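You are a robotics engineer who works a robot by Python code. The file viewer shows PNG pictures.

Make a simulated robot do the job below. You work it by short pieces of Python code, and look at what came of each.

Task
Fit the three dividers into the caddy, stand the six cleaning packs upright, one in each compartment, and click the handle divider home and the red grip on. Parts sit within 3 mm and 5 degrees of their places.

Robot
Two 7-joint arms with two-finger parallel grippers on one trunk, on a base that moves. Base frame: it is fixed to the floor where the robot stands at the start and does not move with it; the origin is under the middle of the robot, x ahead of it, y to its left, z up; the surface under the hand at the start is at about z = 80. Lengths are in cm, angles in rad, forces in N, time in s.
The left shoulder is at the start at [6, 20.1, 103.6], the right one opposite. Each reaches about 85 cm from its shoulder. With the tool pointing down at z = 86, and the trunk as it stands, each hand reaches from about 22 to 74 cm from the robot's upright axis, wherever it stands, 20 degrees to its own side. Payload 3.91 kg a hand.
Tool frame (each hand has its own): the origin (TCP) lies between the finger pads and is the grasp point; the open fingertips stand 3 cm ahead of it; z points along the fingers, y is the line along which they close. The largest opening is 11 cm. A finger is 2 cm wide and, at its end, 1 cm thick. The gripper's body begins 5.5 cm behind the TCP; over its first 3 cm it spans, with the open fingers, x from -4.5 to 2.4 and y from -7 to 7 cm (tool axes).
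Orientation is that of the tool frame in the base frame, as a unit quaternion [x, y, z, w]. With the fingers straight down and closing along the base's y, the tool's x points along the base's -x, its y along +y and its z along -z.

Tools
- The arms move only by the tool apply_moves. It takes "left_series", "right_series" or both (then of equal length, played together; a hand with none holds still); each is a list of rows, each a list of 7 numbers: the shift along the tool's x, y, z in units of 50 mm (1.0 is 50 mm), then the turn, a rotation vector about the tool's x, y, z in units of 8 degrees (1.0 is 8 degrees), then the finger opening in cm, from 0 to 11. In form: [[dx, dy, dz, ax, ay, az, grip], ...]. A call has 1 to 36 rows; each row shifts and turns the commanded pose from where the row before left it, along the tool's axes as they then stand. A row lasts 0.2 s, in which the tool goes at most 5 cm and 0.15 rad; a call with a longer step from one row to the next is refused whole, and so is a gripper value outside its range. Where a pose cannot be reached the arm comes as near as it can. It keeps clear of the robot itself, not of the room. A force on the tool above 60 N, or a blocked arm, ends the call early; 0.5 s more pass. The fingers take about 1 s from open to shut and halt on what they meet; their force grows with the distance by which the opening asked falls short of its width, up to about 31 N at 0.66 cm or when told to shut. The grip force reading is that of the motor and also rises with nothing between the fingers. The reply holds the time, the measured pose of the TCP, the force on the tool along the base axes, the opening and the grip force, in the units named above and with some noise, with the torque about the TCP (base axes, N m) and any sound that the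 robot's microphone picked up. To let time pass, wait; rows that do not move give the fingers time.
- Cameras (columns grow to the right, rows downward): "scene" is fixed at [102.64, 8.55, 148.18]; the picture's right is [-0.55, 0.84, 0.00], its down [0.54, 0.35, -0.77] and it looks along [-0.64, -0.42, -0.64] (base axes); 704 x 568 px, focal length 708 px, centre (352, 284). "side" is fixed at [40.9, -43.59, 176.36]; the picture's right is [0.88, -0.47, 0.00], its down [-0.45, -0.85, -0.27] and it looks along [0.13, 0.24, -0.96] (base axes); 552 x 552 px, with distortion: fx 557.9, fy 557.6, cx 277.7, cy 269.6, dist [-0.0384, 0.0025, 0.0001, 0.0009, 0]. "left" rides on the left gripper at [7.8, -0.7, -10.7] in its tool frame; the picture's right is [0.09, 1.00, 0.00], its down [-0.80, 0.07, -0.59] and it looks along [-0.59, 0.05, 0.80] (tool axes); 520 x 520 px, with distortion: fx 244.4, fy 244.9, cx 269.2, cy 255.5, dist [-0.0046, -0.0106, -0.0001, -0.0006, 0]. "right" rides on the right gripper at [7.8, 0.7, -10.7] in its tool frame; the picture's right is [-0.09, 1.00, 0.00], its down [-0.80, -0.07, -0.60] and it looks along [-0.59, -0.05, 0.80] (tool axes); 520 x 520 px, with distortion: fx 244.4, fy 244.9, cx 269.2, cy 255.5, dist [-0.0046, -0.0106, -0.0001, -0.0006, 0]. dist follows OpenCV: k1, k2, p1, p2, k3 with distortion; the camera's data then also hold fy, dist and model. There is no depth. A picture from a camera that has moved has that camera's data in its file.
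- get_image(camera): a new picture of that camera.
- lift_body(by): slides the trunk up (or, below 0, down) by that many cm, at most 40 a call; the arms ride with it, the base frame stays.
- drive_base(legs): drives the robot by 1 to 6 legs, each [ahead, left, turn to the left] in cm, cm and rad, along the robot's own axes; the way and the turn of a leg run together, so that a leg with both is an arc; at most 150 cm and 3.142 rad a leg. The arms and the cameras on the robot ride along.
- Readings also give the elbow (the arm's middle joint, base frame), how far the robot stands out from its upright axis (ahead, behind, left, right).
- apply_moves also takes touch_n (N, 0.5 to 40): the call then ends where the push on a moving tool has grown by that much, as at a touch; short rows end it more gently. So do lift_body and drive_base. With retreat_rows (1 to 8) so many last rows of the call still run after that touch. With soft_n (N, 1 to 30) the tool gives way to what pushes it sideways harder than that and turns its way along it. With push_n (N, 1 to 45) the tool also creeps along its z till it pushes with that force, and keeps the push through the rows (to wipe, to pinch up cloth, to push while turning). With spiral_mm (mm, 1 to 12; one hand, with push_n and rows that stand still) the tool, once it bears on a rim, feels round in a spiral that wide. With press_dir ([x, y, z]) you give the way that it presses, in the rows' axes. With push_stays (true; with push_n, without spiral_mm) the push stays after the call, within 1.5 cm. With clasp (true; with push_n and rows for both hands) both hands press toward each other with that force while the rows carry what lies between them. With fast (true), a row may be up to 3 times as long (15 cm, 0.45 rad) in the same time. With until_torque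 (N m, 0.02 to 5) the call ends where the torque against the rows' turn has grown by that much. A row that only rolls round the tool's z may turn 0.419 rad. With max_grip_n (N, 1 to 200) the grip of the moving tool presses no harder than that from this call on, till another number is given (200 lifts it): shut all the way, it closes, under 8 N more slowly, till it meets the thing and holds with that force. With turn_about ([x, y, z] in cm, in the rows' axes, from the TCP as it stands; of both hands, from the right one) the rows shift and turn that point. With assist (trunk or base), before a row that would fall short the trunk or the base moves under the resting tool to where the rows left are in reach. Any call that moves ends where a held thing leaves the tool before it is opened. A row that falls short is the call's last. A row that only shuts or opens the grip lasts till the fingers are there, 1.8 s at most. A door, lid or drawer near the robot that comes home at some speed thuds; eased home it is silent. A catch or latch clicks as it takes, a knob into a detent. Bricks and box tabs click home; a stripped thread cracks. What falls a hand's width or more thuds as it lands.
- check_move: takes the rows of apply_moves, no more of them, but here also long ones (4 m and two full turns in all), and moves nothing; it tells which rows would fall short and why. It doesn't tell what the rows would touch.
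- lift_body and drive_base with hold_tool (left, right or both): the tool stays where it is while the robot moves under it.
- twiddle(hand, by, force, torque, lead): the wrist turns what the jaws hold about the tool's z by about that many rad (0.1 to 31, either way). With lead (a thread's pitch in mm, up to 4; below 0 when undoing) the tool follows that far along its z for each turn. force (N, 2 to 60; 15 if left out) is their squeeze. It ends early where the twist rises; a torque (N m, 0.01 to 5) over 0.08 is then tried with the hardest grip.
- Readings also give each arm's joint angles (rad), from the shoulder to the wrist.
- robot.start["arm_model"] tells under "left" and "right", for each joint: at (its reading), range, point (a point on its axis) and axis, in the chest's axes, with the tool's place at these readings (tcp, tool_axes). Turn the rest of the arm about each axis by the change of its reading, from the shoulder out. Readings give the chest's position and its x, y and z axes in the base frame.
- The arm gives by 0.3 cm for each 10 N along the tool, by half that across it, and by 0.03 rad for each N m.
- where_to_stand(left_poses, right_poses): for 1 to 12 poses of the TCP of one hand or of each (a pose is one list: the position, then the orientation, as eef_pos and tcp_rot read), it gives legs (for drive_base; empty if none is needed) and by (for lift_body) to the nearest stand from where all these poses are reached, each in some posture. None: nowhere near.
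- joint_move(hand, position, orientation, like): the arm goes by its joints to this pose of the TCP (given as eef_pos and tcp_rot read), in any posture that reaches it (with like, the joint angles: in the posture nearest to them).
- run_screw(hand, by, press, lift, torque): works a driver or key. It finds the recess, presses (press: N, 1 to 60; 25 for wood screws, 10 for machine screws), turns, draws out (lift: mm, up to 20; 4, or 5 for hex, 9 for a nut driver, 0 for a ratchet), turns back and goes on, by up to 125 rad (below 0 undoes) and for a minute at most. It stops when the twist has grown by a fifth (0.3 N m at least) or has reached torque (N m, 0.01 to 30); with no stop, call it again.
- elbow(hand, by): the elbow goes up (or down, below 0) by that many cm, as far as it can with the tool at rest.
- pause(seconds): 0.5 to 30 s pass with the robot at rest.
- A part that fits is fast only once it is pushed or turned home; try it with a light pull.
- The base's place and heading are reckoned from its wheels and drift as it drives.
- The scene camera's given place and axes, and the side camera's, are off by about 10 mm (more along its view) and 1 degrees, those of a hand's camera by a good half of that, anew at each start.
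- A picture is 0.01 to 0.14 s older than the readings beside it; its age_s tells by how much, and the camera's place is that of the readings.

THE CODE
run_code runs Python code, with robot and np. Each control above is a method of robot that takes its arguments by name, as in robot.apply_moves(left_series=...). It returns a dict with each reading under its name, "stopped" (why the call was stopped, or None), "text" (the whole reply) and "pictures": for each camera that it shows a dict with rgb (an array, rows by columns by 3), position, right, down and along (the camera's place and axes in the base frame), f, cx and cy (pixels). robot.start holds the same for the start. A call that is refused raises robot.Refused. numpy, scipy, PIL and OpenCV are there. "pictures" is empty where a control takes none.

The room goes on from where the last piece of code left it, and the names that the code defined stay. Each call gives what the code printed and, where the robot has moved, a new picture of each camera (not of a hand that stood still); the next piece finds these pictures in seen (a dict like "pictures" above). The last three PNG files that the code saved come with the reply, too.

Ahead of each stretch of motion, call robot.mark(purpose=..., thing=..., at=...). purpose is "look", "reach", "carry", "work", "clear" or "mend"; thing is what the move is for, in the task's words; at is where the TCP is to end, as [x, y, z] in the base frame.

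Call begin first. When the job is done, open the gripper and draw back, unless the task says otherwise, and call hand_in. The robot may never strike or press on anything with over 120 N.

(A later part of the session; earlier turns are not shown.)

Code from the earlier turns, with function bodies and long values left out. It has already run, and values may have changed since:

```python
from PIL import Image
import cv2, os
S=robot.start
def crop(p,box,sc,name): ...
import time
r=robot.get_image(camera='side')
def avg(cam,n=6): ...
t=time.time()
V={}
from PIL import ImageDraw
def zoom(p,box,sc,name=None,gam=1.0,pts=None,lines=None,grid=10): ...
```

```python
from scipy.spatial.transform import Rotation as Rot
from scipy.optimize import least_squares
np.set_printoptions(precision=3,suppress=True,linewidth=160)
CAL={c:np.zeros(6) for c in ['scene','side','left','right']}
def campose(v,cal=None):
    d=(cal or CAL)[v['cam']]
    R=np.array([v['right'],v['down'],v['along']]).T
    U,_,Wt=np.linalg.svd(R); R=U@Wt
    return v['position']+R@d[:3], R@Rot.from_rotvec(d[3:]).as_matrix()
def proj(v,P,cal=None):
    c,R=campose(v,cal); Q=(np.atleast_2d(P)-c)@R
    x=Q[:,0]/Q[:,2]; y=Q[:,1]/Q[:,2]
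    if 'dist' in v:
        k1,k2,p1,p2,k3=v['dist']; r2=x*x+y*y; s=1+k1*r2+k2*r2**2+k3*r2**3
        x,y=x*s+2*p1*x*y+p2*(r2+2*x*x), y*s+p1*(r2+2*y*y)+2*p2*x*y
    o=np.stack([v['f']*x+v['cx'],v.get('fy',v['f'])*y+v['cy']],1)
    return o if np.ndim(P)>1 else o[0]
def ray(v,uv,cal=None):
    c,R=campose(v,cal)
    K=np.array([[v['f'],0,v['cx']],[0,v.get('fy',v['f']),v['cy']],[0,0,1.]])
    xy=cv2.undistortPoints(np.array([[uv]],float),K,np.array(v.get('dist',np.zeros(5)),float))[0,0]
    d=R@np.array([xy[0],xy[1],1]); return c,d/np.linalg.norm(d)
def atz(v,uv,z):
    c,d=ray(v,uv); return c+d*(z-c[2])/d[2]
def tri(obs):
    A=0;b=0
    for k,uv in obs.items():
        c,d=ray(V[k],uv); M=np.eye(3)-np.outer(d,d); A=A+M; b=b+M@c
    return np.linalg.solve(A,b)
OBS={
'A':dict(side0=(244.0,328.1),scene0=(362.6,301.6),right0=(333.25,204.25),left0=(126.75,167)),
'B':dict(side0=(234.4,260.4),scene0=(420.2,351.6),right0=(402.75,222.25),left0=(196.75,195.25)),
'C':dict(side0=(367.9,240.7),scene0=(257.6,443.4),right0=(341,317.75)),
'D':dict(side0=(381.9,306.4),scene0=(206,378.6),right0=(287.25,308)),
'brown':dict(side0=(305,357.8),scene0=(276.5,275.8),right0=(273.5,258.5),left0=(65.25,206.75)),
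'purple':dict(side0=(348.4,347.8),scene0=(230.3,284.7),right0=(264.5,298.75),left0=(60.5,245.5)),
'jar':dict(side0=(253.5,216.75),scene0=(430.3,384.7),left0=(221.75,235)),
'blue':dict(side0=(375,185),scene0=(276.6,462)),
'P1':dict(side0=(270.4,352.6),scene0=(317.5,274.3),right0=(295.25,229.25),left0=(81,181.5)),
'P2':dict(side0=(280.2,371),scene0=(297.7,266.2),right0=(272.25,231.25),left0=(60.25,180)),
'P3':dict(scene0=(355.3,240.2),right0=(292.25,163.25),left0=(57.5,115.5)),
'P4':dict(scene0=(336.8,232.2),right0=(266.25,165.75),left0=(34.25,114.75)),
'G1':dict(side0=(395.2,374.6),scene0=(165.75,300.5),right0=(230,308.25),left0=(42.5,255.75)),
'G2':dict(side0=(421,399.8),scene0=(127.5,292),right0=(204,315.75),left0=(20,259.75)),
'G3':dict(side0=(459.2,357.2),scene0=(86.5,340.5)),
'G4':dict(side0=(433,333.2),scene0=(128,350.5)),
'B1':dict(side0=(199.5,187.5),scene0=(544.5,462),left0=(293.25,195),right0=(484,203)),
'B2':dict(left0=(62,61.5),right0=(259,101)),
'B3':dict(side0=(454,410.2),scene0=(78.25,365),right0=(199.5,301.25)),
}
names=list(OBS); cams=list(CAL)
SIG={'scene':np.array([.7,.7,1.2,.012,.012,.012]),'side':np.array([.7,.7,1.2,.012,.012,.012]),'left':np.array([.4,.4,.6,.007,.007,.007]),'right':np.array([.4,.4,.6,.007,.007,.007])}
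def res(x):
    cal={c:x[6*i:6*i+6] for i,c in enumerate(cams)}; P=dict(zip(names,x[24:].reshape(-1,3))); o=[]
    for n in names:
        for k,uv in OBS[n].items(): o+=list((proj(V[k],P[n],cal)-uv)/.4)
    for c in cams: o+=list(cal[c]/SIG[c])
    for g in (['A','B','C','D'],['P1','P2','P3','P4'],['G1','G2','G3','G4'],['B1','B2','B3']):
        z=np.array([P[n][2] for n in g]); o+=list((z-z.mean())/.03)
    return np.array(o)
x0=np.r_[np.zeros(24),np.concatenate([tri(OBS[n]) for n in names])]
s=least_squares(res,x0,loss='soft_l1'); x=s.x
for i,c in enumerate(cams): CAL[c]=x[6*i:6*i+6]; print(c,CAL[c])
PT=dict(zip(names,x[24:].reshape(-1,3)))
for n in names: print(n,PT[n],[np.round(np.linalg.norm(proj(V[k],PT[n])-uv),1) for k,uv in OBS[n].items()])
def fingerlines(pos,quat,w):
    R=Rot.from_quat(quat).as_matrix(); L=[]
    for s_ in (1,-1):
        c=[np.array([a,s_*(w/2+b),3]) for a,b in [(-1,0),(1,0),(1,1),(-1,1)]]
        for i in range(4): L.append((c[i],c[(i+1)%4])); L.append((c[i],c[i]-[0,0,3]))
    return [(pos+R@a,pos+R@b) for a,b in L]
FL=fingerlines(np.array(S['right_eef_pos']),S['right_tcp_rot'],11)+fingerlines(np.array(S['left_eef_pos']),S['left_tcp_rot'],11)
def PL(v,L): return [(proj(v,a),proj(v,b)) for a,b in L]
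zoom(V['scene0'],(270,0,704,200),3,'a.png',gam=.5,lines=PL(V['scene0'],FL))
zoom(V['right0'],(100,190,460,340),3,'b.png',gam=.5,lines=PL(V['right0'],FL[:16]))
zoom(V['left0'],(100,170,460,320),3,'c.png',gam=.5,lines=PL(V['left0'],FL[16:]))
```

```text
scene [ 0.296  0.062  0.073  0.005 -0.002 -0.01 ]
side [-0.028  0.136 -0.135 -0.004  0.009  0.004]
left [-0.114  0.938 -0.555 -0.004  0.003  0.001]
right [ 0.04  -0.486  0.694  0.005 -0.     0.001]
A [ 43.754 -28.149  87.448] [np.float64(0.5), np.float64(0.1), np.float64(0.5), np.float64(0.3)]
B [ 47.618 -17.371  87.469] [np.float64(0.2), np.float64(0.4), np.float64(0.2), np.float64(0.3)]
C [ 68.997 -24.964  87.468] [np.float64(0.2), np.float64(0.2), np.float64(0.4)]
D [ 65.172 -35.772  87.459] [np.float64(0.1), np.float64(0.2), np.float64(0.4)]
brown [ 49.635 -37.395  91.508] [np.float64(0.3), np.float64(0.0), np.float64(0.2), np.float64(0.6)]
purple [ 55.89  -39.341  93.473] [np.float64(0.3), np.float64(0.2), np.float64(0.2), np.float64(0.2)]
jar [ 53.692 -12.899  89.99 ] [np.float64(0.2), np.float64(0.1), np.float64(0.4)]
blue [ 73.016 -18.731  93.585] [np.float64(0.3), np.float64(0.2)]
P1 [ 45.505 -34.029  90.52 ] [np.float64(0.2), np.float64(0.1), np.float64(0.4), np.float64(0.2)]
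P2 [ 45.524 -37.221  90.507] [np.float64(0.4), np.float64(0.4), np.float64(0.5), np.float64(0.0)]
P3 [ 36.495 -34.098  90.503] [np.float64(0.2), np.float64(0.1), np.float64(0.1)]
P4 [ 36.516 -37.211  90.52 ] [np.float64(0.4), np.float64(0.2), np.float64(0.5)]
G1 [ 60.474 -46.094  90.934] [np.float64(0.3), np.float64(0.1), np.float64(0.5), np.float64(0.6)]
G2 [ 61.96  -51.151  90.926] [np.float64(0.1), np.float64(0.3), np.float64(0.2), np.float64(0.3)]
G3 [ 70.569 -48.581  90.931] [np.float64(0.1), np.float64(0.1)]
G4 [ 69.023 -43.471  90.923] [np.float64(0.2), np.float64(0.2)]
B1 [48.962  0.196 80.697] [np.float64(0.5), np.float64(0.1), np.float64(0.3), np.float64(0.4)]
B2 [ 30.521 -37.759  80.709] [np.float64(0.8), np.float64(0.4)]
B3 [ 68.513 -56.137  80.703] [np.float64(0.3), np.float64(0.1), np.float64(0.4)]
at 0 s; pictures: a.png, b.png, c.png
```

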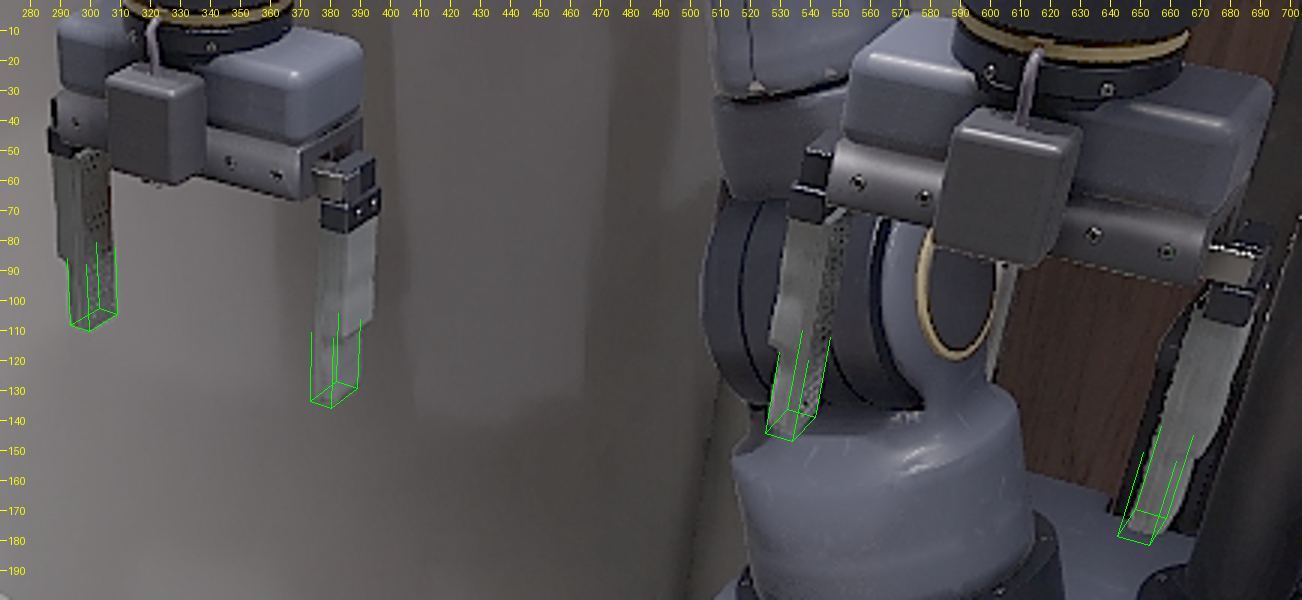

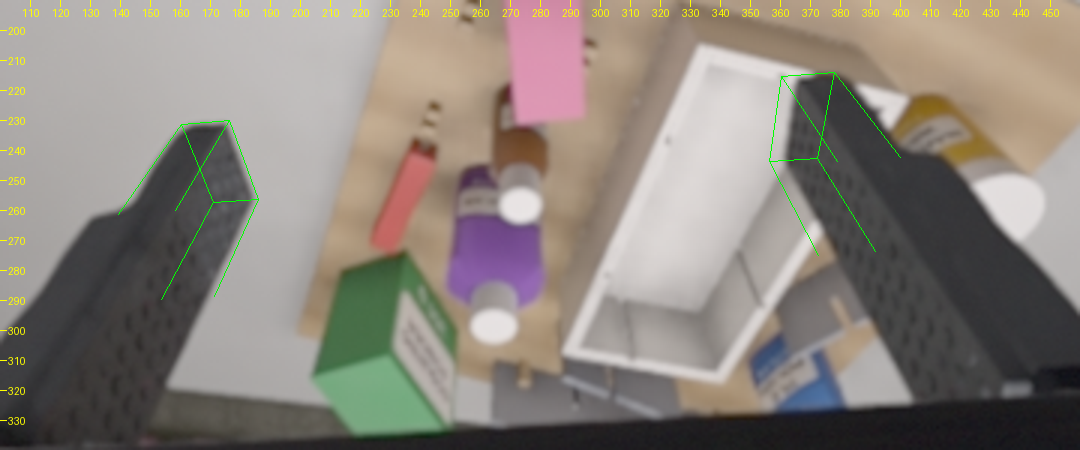

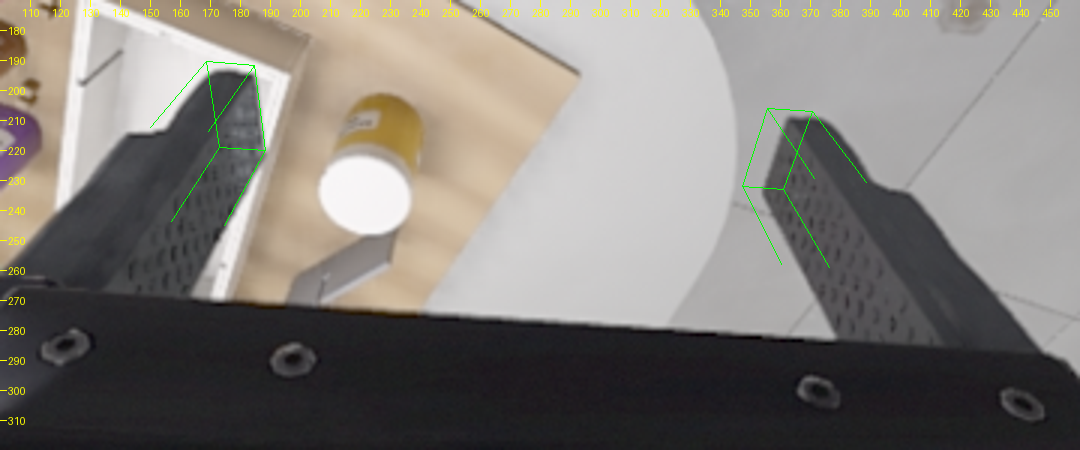

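```python
def mosaic(ims,name,cols=2):
    w=max(i.width for i in ims); h=max(i.height for i in ims); rows=(len(ims)+cols-1)//cols
    M=Image.new('RGB',(w*cols,h*rows))
    for k,i in enumerate(ims): M.paste(i,((k%cols)*w,(k//cols)*h))
    M.save(name)
mosaic([zoom(V['right0'],(130,220,200,290),8,gam=.5),zoom(V['right0'],(350,200,420,270),8,gam=.5),zoom(V['left0'],(130,185,200,255),8,gam=.5),zoom(V['left0'],(345,200,415,270),8,gam=.5)],'a.png')
mosaic([zoom(V['scene0'],(275,70,325,120),10,gam=.5),zoom(V['scene0'],(360,95,410,145),10,gam=.5),zoom(V['scene0'],(510,105,560,155),10,gam=.5),zoom(V['scene0'],(635,140,685,190),10,gam=.5)],'b.png')
zoom(V['side0'],(40,70,150,220),7,'c.png',gam=.6)
```

```text
at 0 s; pictures: a.png, b.png, c.png
```

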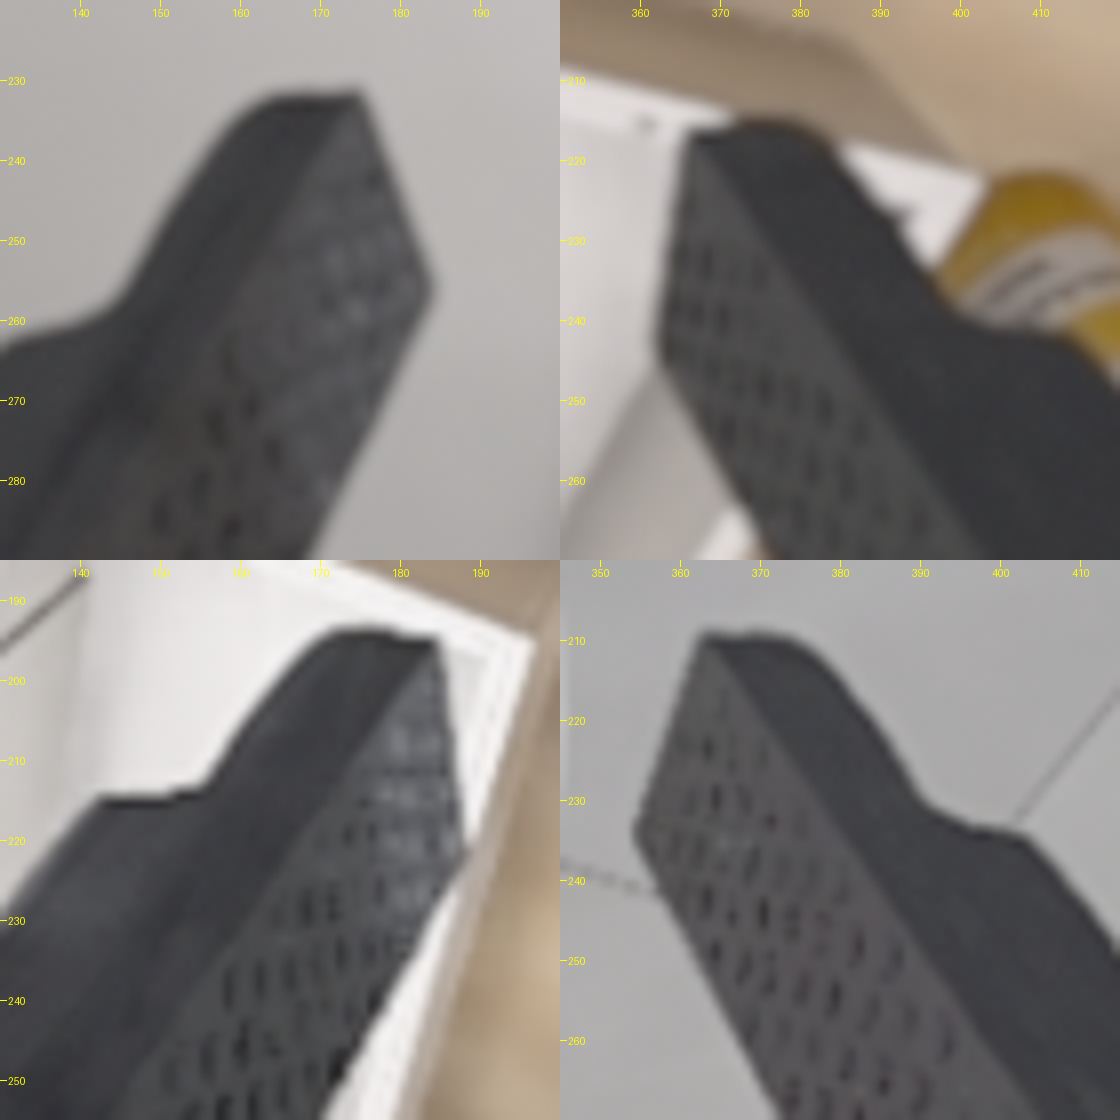

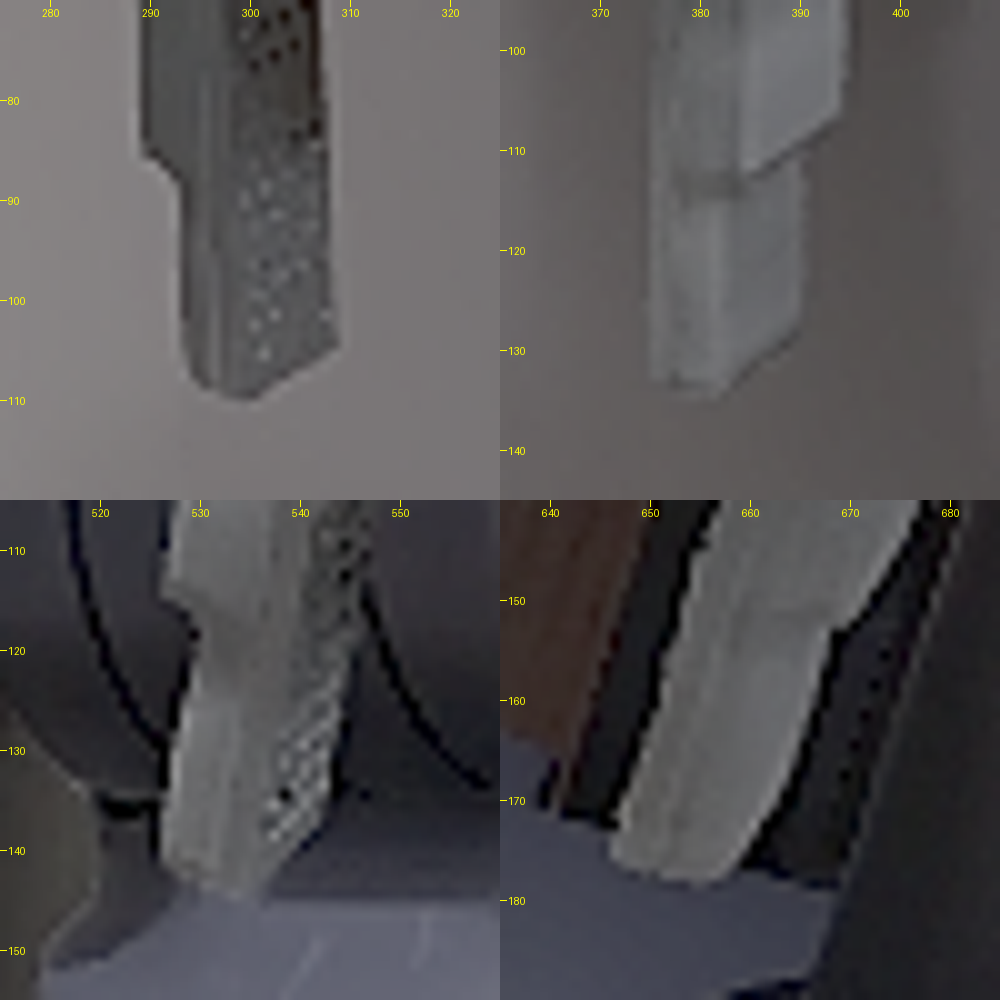

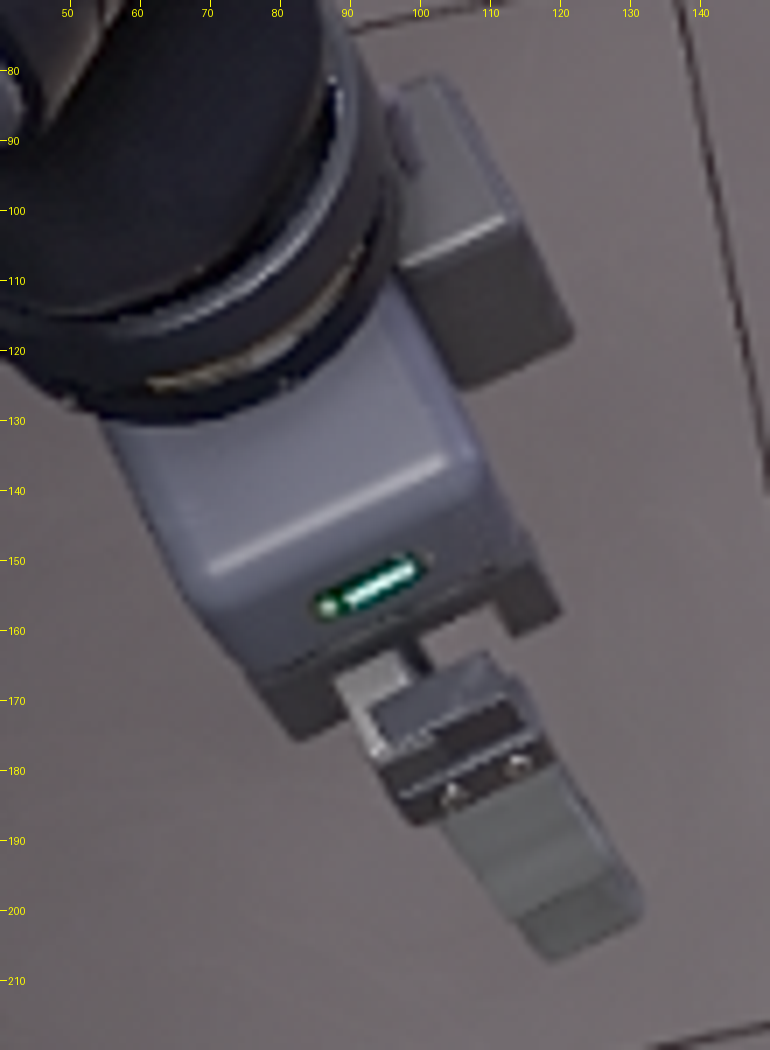

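```python
def tp(r,h): return (np.array(r[h+'_eef_pos']),Rot.from_quat(r[h+'_tcp_rot']).as_matrix(),r[h+'_grip_width'])
print(S['left_tcp_rot'],S['right_tcp_rot'],S['left_eef_pos'])
TR,TL=tp(S,'right'),tp(S,'left')
FOBS=[('right0',TR,1,-1,(175.2,231)),('right0',TR,-1,-1,(184.5,256.2)),('right0',TR,1,1,(365.7,216)),('right0',TR,-1,1,(361.6,244.7)),
('left0',TL,1,-1,(185,194.5)),('left0',TL,-1,-1,(188.5,222.2)),('left0',TL,1,1,(362.6,208.8)),('left0',TL,-1,1,(354,234.3)),
('scene0',TR,-1,-1,(299.7,110.2)),('scene0',TR,1,-1,(309,104.5)),('scene0',TR,-1,1,(375,133.3)),
('scene0',TL,-1,-1,(534.7,145.3)),('scene0',TL,1,-1,(543,137)),('scene0',TL,-1,1,(645.7,175.7))]
GROUPS=[['A','B','C','D'],['P1','P2','P3','P4'],['G1','G2','G3','G4'],['B1','B2','B3']]
def fpt(T,sx,sy,g): return T[0]+T[1]@np.array([sx*(1+g[0]),sy*(T[2]/2+g[1]),3+g[2]])
def BA(verbose=True):
    global PT,FG
    names=list(OBS)
    def res(x):
        cal={c:x[6*i:6*i+6] for i,c in enumerate(cams)}; g=x[24:27]; P=dict(zip(names,x[27:].reshape(-1,3))); o=[]
        for k in V:
            ns=[n for n in names if k in OBS[n]]
            if ns: o+=list(((proj(V[k],np.array([P[n] for n in ns]),cal)-np.array([OBS[n][k] for n in ns]))/.35).ravel())
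        for k,T,sx,sy,uv in FOBS: o+=list((proj(V[k],fpt(T,sx,sy,g),cal)-uv)/.5)
        for c in cams: o+=list(cal[c]/SIG[c])
        o+=list(g/.15)
        for gr in GROUPS:
            z=np.array([P[n][2] for n in gr]); o+=list((z-z.mean())/.03)
        return np.array(o)
    x0=np.r_[np.concatenate([CAL[c] for c in cams]),np.zeros(3),np.concatenate([tri(OBS[n]) for n in names])]
    s=least_squares(res,x0,loss='soft_l1',f_scale=2); x=s.x
    sd=np.sqrt(np.diag(np.linalg.inv(s.jac.T@s.jac)))
    for i,c in enumerate(cams): CAL[c]=x[6*i:6*i+6]; print(c,CAL[c])
    FG=x[24:27]; print('g',FG)
    PT=dict(zip(names,x[27:].reshape(-1,3)))
    print('sd',sd[27:30])
    if verbose:
        for n in names: print(n,PT[n],np.round([np.linalg.norm(proj(V[k],PT[n])-uv) for k,uv in OBS[n].items()],1))
        for k,T,sx,sy,uv in FOBS: print(k,np.round(proj(V[k],fpt(T,sx,sy,FG))-uv,1),end='; ')
BA()
```

```text
[0.0, 1.0, 0.0, 0.0] [0.0, 1.0, 0.001, -0.001] [37.23, -5.79, 115.67]
scene [ 0.268  0.428  0.425  0.009 -0.003 -0.008]
side [-0.089  0.079  0.144 -0.007  0.01   0.005]
left [-0.295  0.733 -0.308 -0.006  0.001  0.   ]
right [-0.021 -0.502  0.873  0.006 -0.003  0.001]
g [-0.028  0.12  -0.033]
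sd [0.063 0.046 0.16 ]
A [ 43.744 -28.333  87.36 ] [0.4 0.1 0.3 0.3]
B [ 47.61  -17.59   87.377] [0.2 0.3 0.1 0.2]
C [ 68.936 -25.163  87.37 ] [0.3 0.2 0.3]
D [ 65.098 -35.956  87.369] [0.2 0.2 0.3]
brown [ 49.597 -37.543  91.445] [0.3 0.1 0.2 0.6]
purple [ 55.836 -39.488  93.401] [0.3 0.2 0.2 0.3]
jar [ 53.676 -13.12   89.84 ] [0.2 0.1 0.2]
blue [ 72.952 -18.927  93.405] [0.2 0.1]
P1 [ 45.486 -34.184  90.47 ] [0.2 0.1 0.4 0.2]
P2 [ 45.505 -37.365  90.456] [0.4 0.3 0.5 0.1]
P3 [ 36.513 -34.24   90.453] [0.1 0.1 0.3]
P4 [ 36.537 -37.34   90.476] [0.6 0.2 0.4]
G1 [ 60.401 -46.238  90.884] [0.3 0.1 0.6 0.6]
G2 [ 61.881 -51.287  90.877] [0.1 0.4 0.3 0.3]
G3 [ 70.474 -48.729  90.877] [0.1 0.1]
G4 [ 68.939 -43.622  90.864] [0.2 0.2]
B1 [48.984 -0.097 80.605] [0.4 0.3 0.4 0.5]
B2 [ 30.574 -37.919  80.639] [0.8 0.6]
B3 [ 68.401 -56.322  80.644] [0.2 0.3 0.7]
right0 [0. 0.]; right0 [0.2 0.8]; right0 [ 0. -0.]; right0 [-0.3 -0.6]; left0 [ 0.2 -0.3]; left0 [ 0.1 -0.2]; left0 [-0.1  0. ]; left0 [-0.3  0.2]; scene0 [ 0.1 -0.4]; scene0 [-0.1 -0.4]; scene0 [ 0.2 -0.2]; scene0 [ 0.2 -0.6]; scene0 [-0.8  0.2]; scene0 [0.5 1. ];
at 0 s; pictures: none, as the robot has not moved
```

```python
def Rz(a): return Rot.from_euler('z',a).as_matrix()
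def cadframe():
    global CC,CY
    CC=np.mean([PT[k] for k in 'ABCD'],0); d=PT['D']-PT['A']+PT['C']-PT['B']; CY=np.arctan2(d[1],d[0])
cadframe(); print(CC,np.degrees(CY))
def toC(P): return (np.array(P)-[CC[0],CC[1],0])@Rz(CY)
def frC(p): return np.array([CC[0],CC[1],0])+np.array(p)@Rz(CY).T
for k in 'ABCD': print(k,toC(PT[k]))
zr=CC[2]
s7=lambda x,y:(225+x/7,230+y/7); c5=lambda x,y:(195+x/5,290+y/5)
for n,q in dict(iA=(161,645),iB=(104,241),iC=(974,113),iD=(1058,508),g1a=(282,213),g1b=(306,210),g2a=(690,153),g2b=(715,150),g1c=(346,620),g1d=(372,615),g2c=(768,553),g2d=(792,550),h1a=(138,476),h1b=(141,497),h2a=(1022,342),h2b=(1027,364)).items(): print(n,toC(atz(V['side0'],s7(*q),zr)))
for n,q in dict(iA=(833,91),iB=(1082,301),iC=(313,726),iD=(104,449),g1c=(678,164),g1d=(695,156),g2c=(340,330),g2d=(357,321),h1a=(917,164),h1b=(931,175),h2a=(176,545),h2b=(189,561)).items(): print('sc',n,toC(atz(V['scene0'],c5(*q),zr)))
def zline(v,uv,xy):
    c,d=ray(v,uv); t=np.dot(np.array(xy[:2])-c[:2],d[:2])/np.dot(d[:2],d[:2]); return c+t*d
print('floor',zline(V['scene0'],c5(832,249),atz(V['scene0'],c5(833,91),zr)),'outer bottom',zline(V['scene0'],c5(91,636),PT['D']))
s6=lambda x,y:(275+x/6,170+y/6); c4=lambda x,y:(70+x/4,280+y/4)
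for n,a,b in [('d1 long end',s6(89,177),c5(1034,812)),('d1 short end',s6(426,313),c5(533,845)),('d1 notch',s6(293,257),c5(732,833)),('d2 long end',s6(753,411),c4(549,769)),('d2 short end',s6(733,772),c4(471,478)),('H top +y',s6(1018,157),c4(331,678)),('H top -y',s6(1073,582),c4(183,354)),('H sh +y',s6(897,257),c4(435,983)),('H end +y',s6(879,132),c4(496,1121)),('H end -y',s6(968,870),c4(218,494))]:
    p=tri(dict(side0=a,scene0=b)); print(n,p,proj(V['side0'],p)-a,proj(V['scene0'],p)-b)
zoom(V['scene0'],(235,355,465,565),5,'a.png',gam=.6)
zoom(V['side0'],(400,180,465,330),8,'b.png',gam=.6)
mosaic([zoom(V['side0'],(320,375,390,405),14,gam=.6),zoom(V['right0'],(215,225,265,280),10,gam=.5)],'c.png',1)
```

```text
[ 56.347 -26.761  87.369] -19.59728457504524
A [-11.345  -5.709  87.36 ]
B [-11.307   5.709  87.377]
C [11.324  5.727 87.37 ]
D [11.328 -5.727 87.369]
iA [-10.522  -4.893  87.369]
iB [-10.472   4.886  87.369]
iC [10.52   4.834 87.369]
iD [10.551 -4.942 87.369]
g1a [-6.208  4.919 87.369]
g1b [-5.635  4.905 87.369]
g2a [ 3.62   4.894 87.369]
g2b [ 4.222  4.876 87.369]
g1c [-6.228 -4.975 87.369]
g1d [-5.617 -4.953 87.369]
g2c [ 3.677 -4.939 87.369]
g2d [ 4.241 -4.956 87.369]
h1a [-10.481  -0.871  87.369]
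h1b [-10.483  -1.376  87.369]
h2a [10.521 -0.896 87.369]
h2b [10.53  -1.439 87.369]
sc iA [-10.462  -4.755  87.369]
sc iB [-10.641   4.854  87.369]
sc iC [10.754  4.822 87.369]
sc iD [10.499 -4.875 87.369]
sc g1c [-5.665 -4.876 87.369]
sc g1d [-6.18  -4.863 87.369]
sc g2c [ 4.165 -4.927 87.369]
sc g2d [ 3.683 -4.944 87.369]
sc h1a [-10.475  -1.307  87.369]
sc h1b [-10.504  -0.781  87.369]
sc h2a [10.6   -1.346 87.369]
sc h2b [10.598 -0.764 87.369]
floor [ 44.874 -27.695  81.748] outer bottom [ 65.08  -35.94   80.552]
d1 long end [ 61.116 -12.213  86.744] [-0.199 -0.095] [-0.359  0.05 ]
d1 short end [ 67.57  -20.435  86.702] [0.006 0.002] [ 0.01  -0.001]
d1 notch [ 65.063 -17.158  86.75 ] [-0.084 -0.034] [-0.149  0.017]
d2 long end [ 74.233 -27.409  86.746] [0.194 0.052] [ 0.335 -0.02 ]
d2 short end [ 68.192 -35.976  86.69 ] [-0.095 -0.026] [-0.144  0.004]
H top +y [ 79.963 -26.727  97.216] [0.234 0.046] [ 0.424 -0.012]
H top -y [ 75.011 -36.867  97.127] [0.451 0.085] [0.704 0.016]
H sh +y [ 80.307 -25.451  86.865] [0.19  0.044] [ 0.354 -0.023]
H end +y [ 82.027 -21.896  86.684] [0.183 0.044] [ 0.358 -0.028]
H end -y [ 72.484 -41.433  86.627] [0.362 0.081] [0.548 0.002]
at 0 s; pictures: a.png, b.png, c.png
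```

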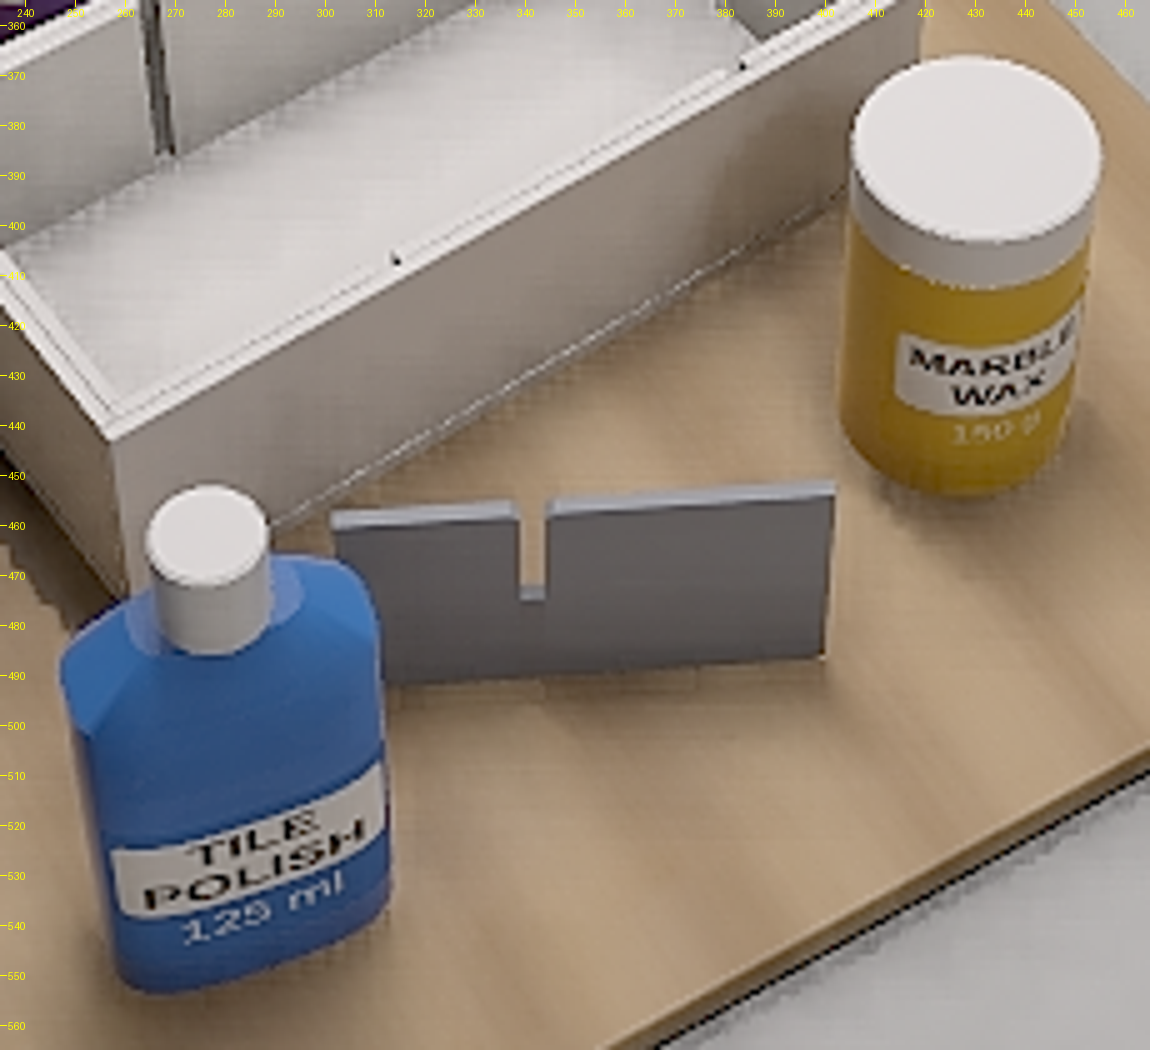

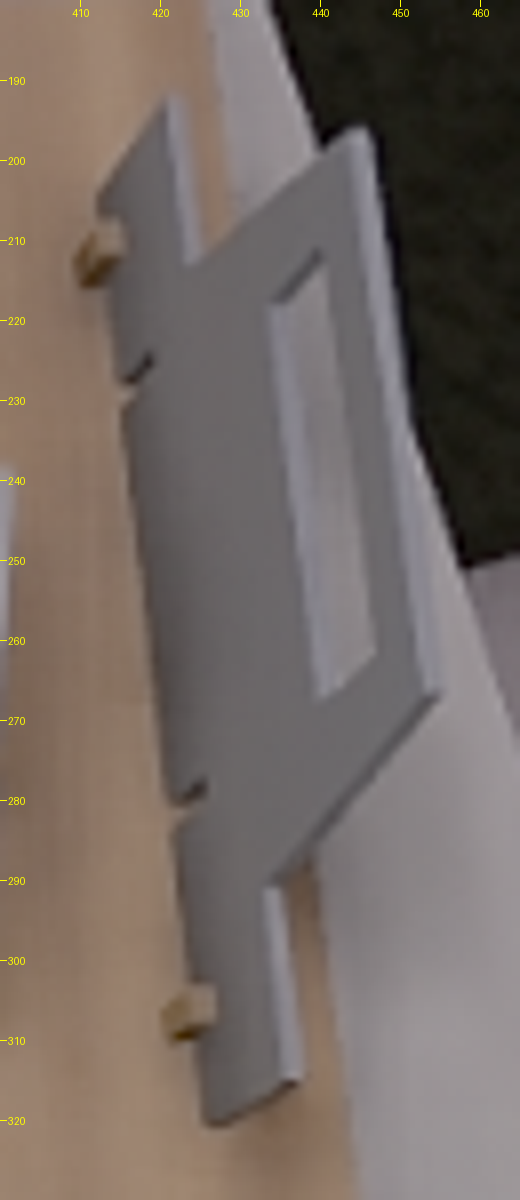

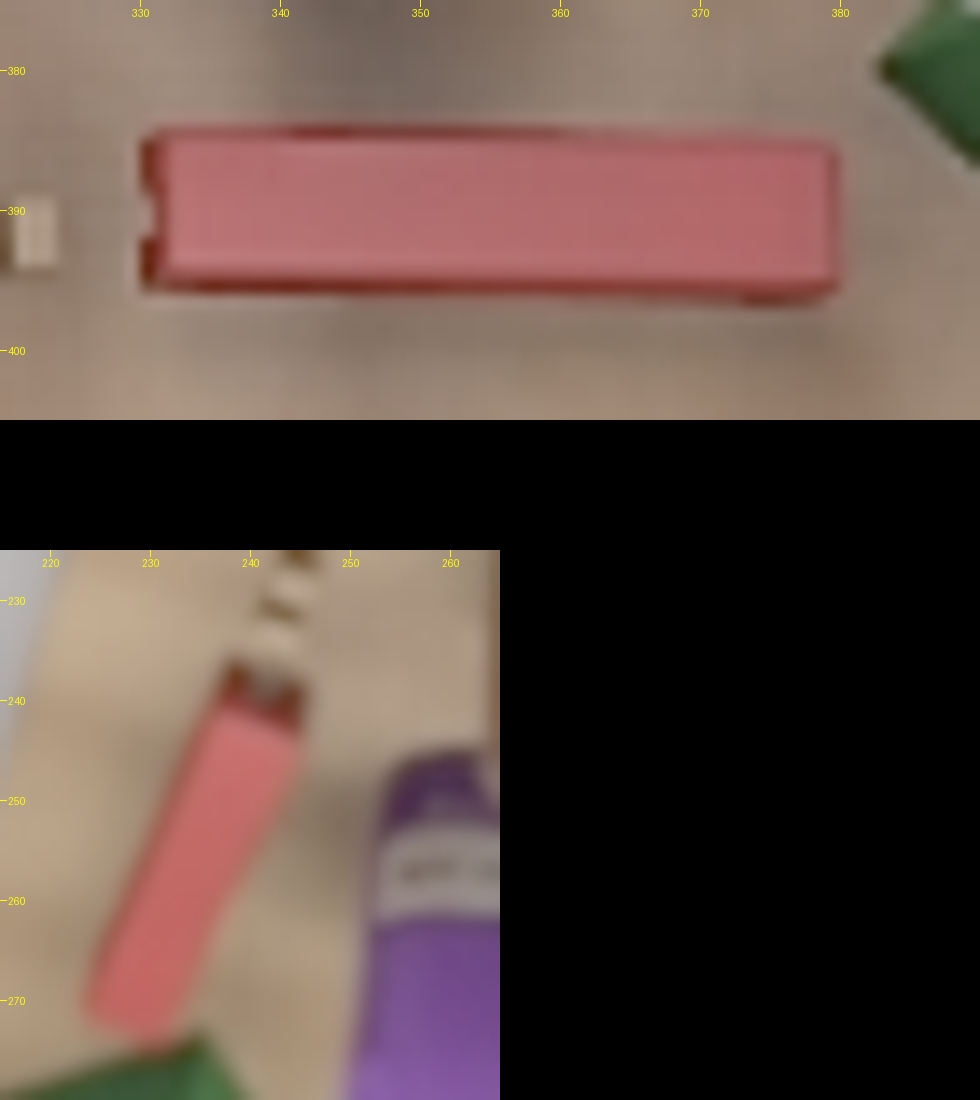

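```python
def Rt(psi,tilt=None):
    R=Rz(np.radians(psi))@np.diag([-1.,1,-1])
    return R if tilt is None else Rot.from_rotvec(np.radians(tilt)).as_matrix()@R
def pose(p,psi): return [float(a) for a in list(p)+list(Rot.from_matrix(Rt(psi)).as_quat())]
for uv in [(153,210),(157,260),(167,320),(200,460),(215,548),(160,165),(185,132),(225,108)]: print(uv,atz(V['side0'],uv,79.8))
for uv in [(5,36),(100,52),(200,70),(300,89),(400,112),(480,133)]: print('r',uv,atz(V['right0'],uv,79.8))
P=[pose((64.3,-16.3,87.5),-52),pose((71.2,-31.7,87.5),-125),pose((77.3,-31.7,97),-116),pose((77.3,-31.7,110),-116),pose((65.4,-47.5,91),16),pose((41,-35.8,91),0),pose((73,-18.9,94),-38),pose((53.7,-13.1,91),-20),pose((50.8,-24.8,88),-110),pose((56,-27.8,106),-20)]
print(robot.where_to_stand(right_poses=P)['text'])
zoom(V['left0'],(0,0,420,220),3,'a.png',gam=.5,grid=20)
zoom(V['right0'],(120,0,520,160),3,'b.png',gam=.5,grid=20)
mosaic([zoom(V['side0'],(0,170,240,460),3,gam=.45,grid=20),zoom(V['scene0'],(464,140,704,568),2,gam=.4,grid=20)],'c.png')
```

```text
(153, 210) [39.467  0.427 79.8  ]
(157, 260) [35.999 -8.661 79.8  ]
(167, 320) [ 32.846 -19.406  79.8  ]
(200, 460) [ 27.454 -43.04   79.8  ]
(215, 548) [ 23.508 -56.14   79.8  ]
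(160, 165) [44.506  8.074 79.8  ]
(185, 132) [51.728 12.098 79.8  ]
(225, 108) [60.898 13.093 79.8  ]
r (5, 36) [ 19.585 -69.668  79.8  ]
r (100, 52) [ 23.095 -57.779  79.8  ]
r (200, 70) [ 26.337 -45.312  79.8  ]
r (300, 89) [ 29.671 -32.123  79.8  ]
r (400, 112) [ 33.67  -17.745  79.8  ]
r (480, 133) [37.442 -4.836 79.8  ]
legs: [[7.5, 0.0, 0.0], [0.0, 0.0, 0.524]]
by: 10.0
at 0 s; pictures: scene, side, a.png, b.png, c.png
```

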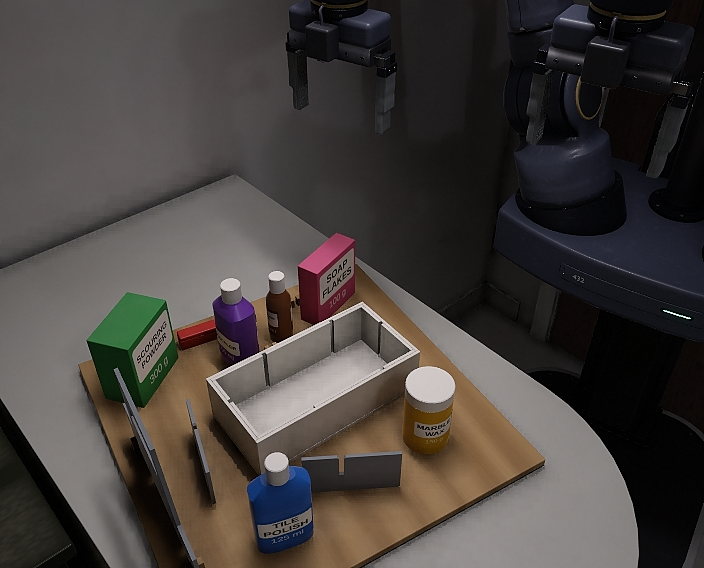

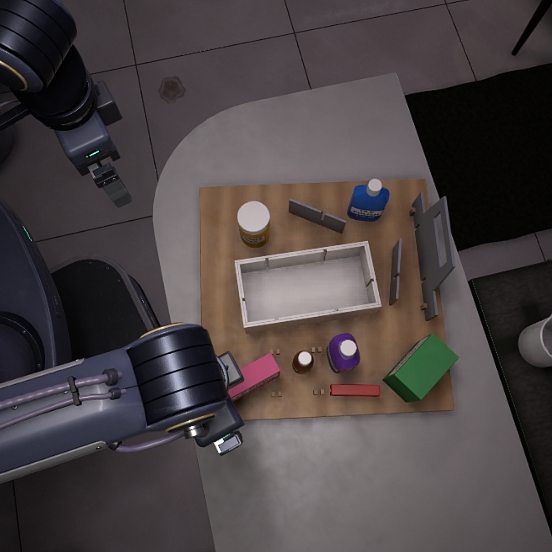

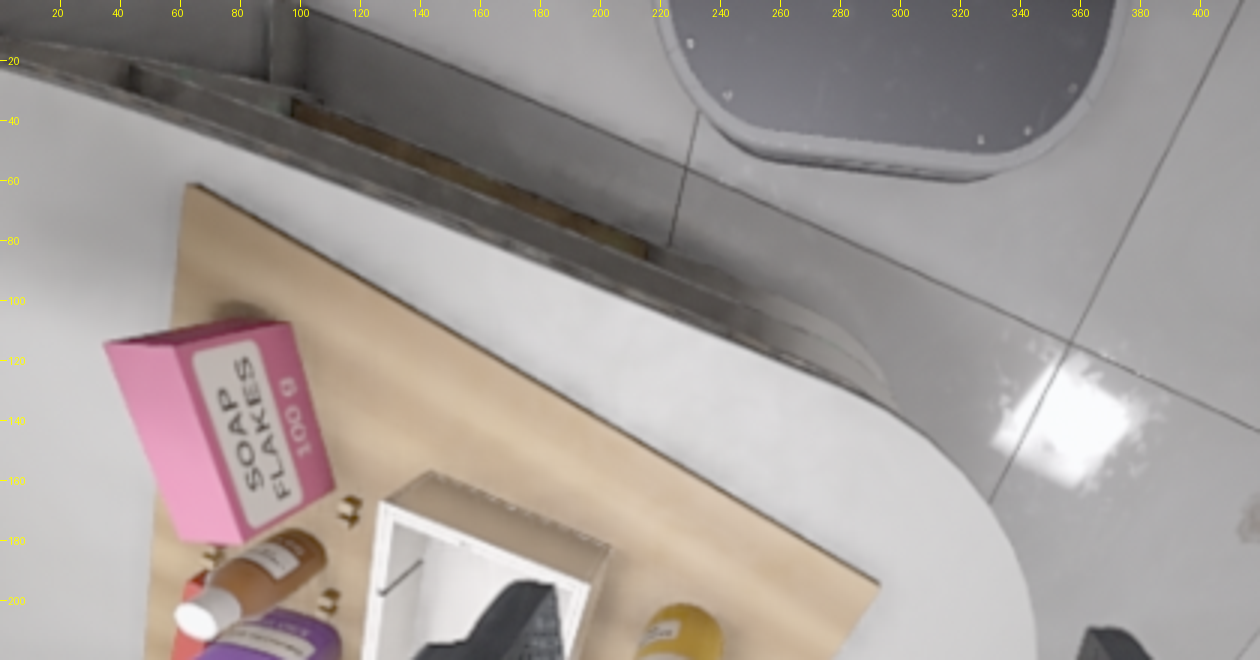

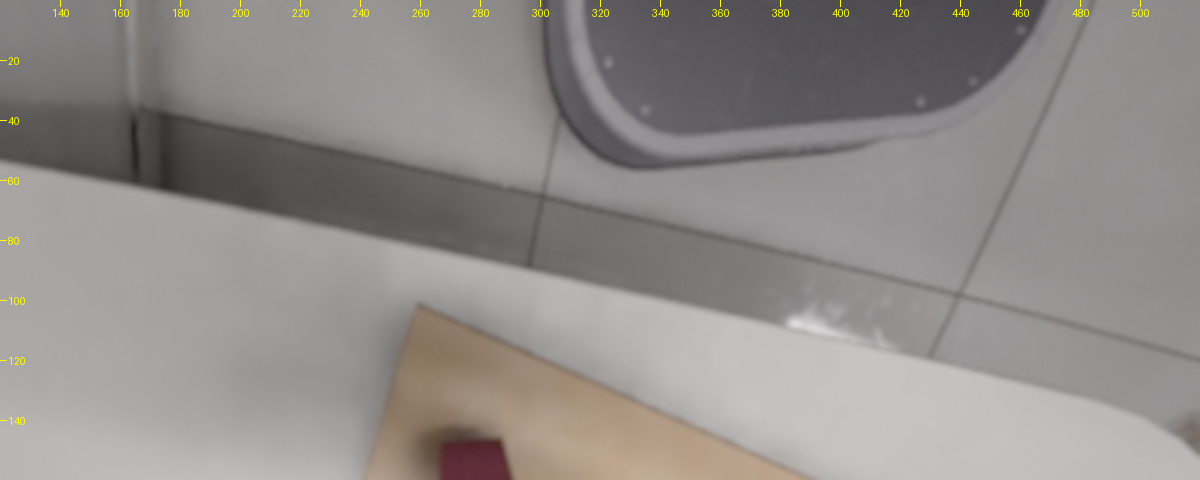

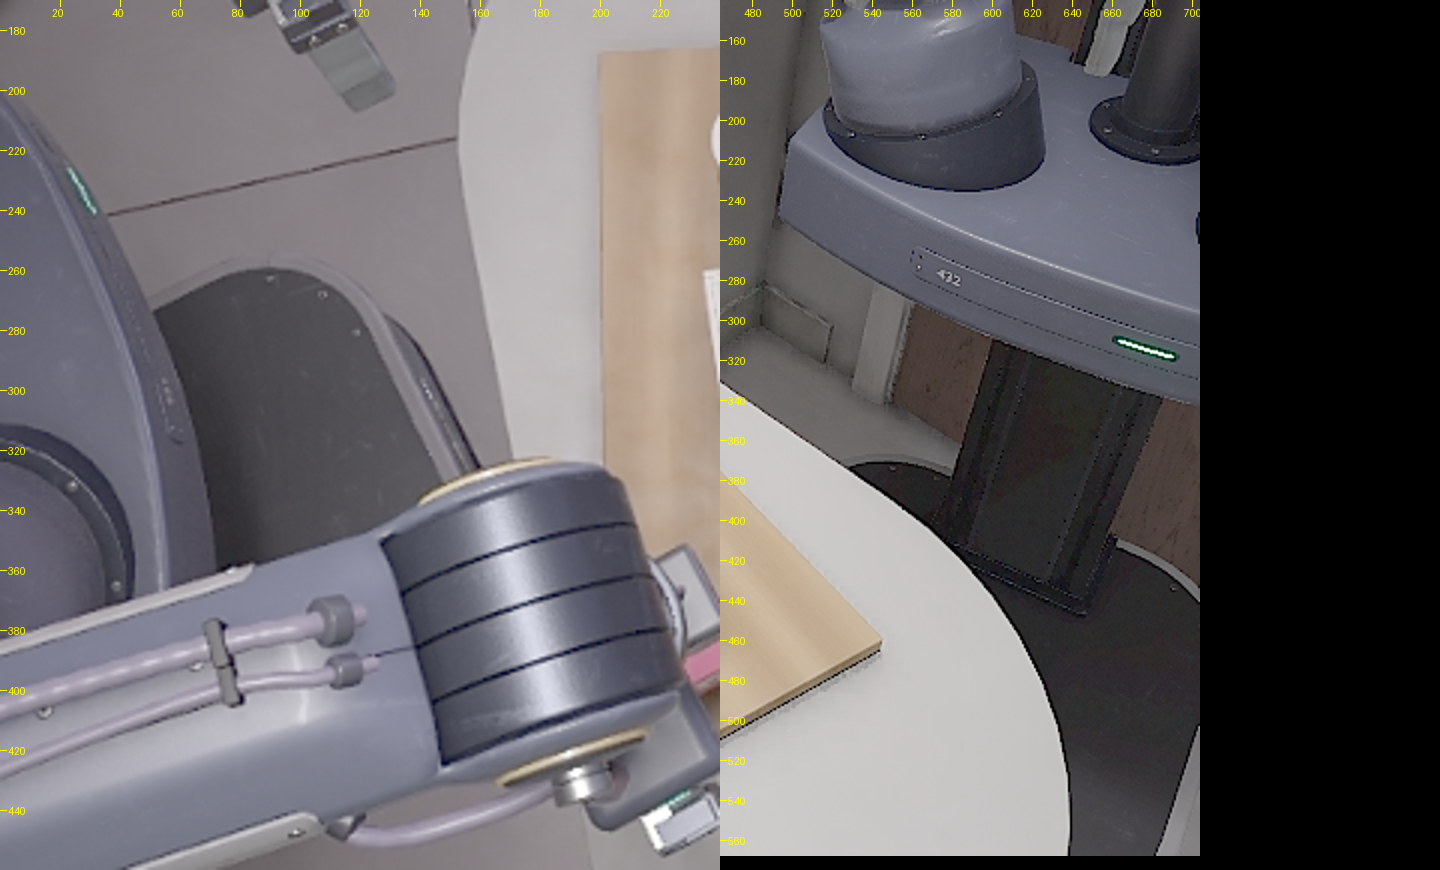

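```python
for a,b in [((323,20.7),(230.3,14.3)),((335,36.5),(242.5,32)),((426.7,33.7),(327,46.3)),((444.3,26.7),(342.5,43.7)),((460,10),(357.5,29.5))]:
    print('bolt',tri(dict(right0=a,left0=b)))
for uv in [(219,0),(224,22),(235,41),(255,53),(290,57),(325,60),(350,48),(367,28),(374,0)]: print('base',uv,atz(V['left0'],uv,20),atz(V['left0'],uv,10))
for uv in [(97,32),(150,54),(216,80),(240,88),(270,102),(293,122)]: print('counter',uv,atz(V['left0'],uv,0),atz(V['left0'],uv,10),atz(V['left0'],uv,30))
print('LED',tri(dict(side0=(27,233.5),scene0=(676.5,314))),'432',tri(dict(side0=(56,303),scene0=(578.5,278))))
for uv in [(495,246),(560,290),(620,316),(704,342)]: print('chest low',atz(V['scene0'],uv,76),atz(V['scene0'],uv,78))
for uv in [(5,205),(36,243),(55,285),(66,320),(72,355)]: print('chest',atz(V['side0'],uv,78))
AM=S['arm_model']
def fk(h,q):
    m=AM[h]; R=np.eye(3); t=np.zeros(3); pts=[]
    for i in range(7):
        p=np.array(m['point'][i]); a=np.array(m['axis'][i]); a/=np.linalg.norm(a)
        pts.append(R@p+t)
        Ri=Rot.from_rotvec(a*(q[i]-m['at'][i])).as_matrix(); t=t+R@(p-Ri@p); R=R@Ri
    return R@np.array(m['tcp'])+t,R@np.array(m['tool_axes']).T,np.array(pts)
q=np.array(AM['right']['at'])
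for e in (0.035,.3,.5,.7):
    q[3]=e; _,_,pts=fk('right',q); print(e,np.linalg.norm(pts[5]-pts[1]))
```

```text
bolt [ 15.926 -19.562  24.611]
bolt [ 19.712 -15.799  23.996]
bolt [20.899 11.459 24.297]
bolt [19.663 16.245 24.521]
bolt [15.814 20.156 24.165]
base (219, 0) [ 12.331 -23.649  20.   ] [ 10.696 -25.222  10.   ]
base (224, 22) [ 17.456 -22.153  20.   ] [ 16.3   -23.585  10.   ]
base (235, 41) [ 21.941 -18.57   20.   ] [ 21.204 -19.668  10.   ]
base (255, 53) [ 24.515 -11.773  20.   ] [ 24.018 -12.235  10.   ]
base (290, 57) [24.515  0.217 20.   ] [24.019  0.874 10.   ]
base (325, 60) [24.2   12.344 20.   ] [23.674 14.134 10.   ]
base (350, 48) [20.184 20.072 20.   ] [19.283 22.583 10.   ]
base (367, 28) [14.558 24.245 20.   ] [13.132 27.146 10.   ]
base (374, 0) [ 7.689 24.432 20.   ] [ 5.621 27.352 10.   ]
counter (97, 32) [ 21.616 -74.738  -0.   ] [ 22.263 -69.393  10.   ] [ 23.556 -58.701  30.   ]
counter (150, 54) [ 27.309 -55.027   0.   ] [ 27.507 -51.233  10.   ] [ 27.904 -43.644  30.   ]
counter (216, 80) [ 33.937 -28.675   0.   ] [ 33.614 -26.955  10.   ] [ 32.967 -23.514  30.   ]
counter (240, 88) [ 35.901 -18.484   0.   ] [ 35.423 -17.565  10.   ] [ 34.468 -15.729  30.   ]
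counter (270, 102) [39.909 -5.152  0.   ] [39.115 -5.283 10.   ] [37.529 -5.546 30.   ]
counter (293, 122) [46.823  6.143  0.   ] [45.486  5.122 10.   ] [42.811  3.082 30.   ]
LED [17.783  5.902 82.886] 432 [17.384 -8.104 82.608]
chest low [  7.994 -24.461  76.   ] [ 10.634 -23.533  78.   ]
chest low [ 12.998 -11.013  76.   ] [ 15.497 -10.461  78.   ]
chest low [13.802 -1.252 76.   ] [16.279 -0.972 78.   ]
chest low [12.602 10.622 76.   ] [15.113 10.57  78.   ]
chest [15.068 15.705 78.   ]
chest [17.465  5.757 78.   ]
chest [17.51  -3.413 78.   ]
chest [ 16.763 -10.338  78.   ]
chest [ 15.249 -16.608  78.   ]
0.035 64.98922564761723
0.3 64.26967904385917
0.5 62.98041877011819
0.7 61.06303501710842
at 0 s; pictures: none, as the robot has not moved
```

```python
def boxlines(lo,hi,R=np.eye(3),t=np.zeros(3)):
    L=[]
    for ax in range(3):
        o=[i for i in range(3) if i!=ax]
        for a in (lo,hi):
            for b in (lo,hi):
                p=np.zeros(3); p[o[0]]=a[o[0]]; p[o[1]]=b[o[1]]; q=p.copy(); p[ax]=lo[ax]; q[ax]=hi[ax]; L.append((R@p+t,R@q+t))
    return L
def gboxes(w):
    B=[((-2.4,-5.6,-8.4),(2.4,5.6,-5.5)),((-2.7,-5.7,-12.3),(2.7,5.7,-8.4)),((-4.5,-1.7,-10.7),(-2.4,1.7,-6.3)),((5.8,-2.8,-13.5),(10.3,2.8,-8.9)),((2.7,-2,-13.5),(5.8,2,-10.5)),((-4,-4,-25),(4,4,-12.3))]
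    for s_ in (1,-1):
        for th,z0,z1,hw in ((1.0,0,3,1),(1.6,-4.4,0,1),(1.8,-5.5,-4.4,1.1)):
            a,b=sorted((s_*w/2,s_*(w/2+th))); B.append(((-hw,a,z0),(hw,b,z1)))
    return B
GL=lambda T:sum([boxlines(a,b,T[1],T[0]) for i,(a,b) in enumerate(gboxes(T[2])) if i not in (3,4,5)],[])
zoom(V['scene0'],(270,0,420,140),7,'a.png',gam=.5,lines=PL(V['scene0'],GL(TR)))
zoom(V['side0'],(0,70,150,220),7,'b.png',gam=.5,lines=PL(V['side0'],GL(TL)))
zoom(V['left0'],(0,230,520,430),2,'c.png',gam=.4,lines=PL(V['left0'],GL(TL)[:12]))
```

```text
at 0 s; pictures: a.png, b.png, c.png
```

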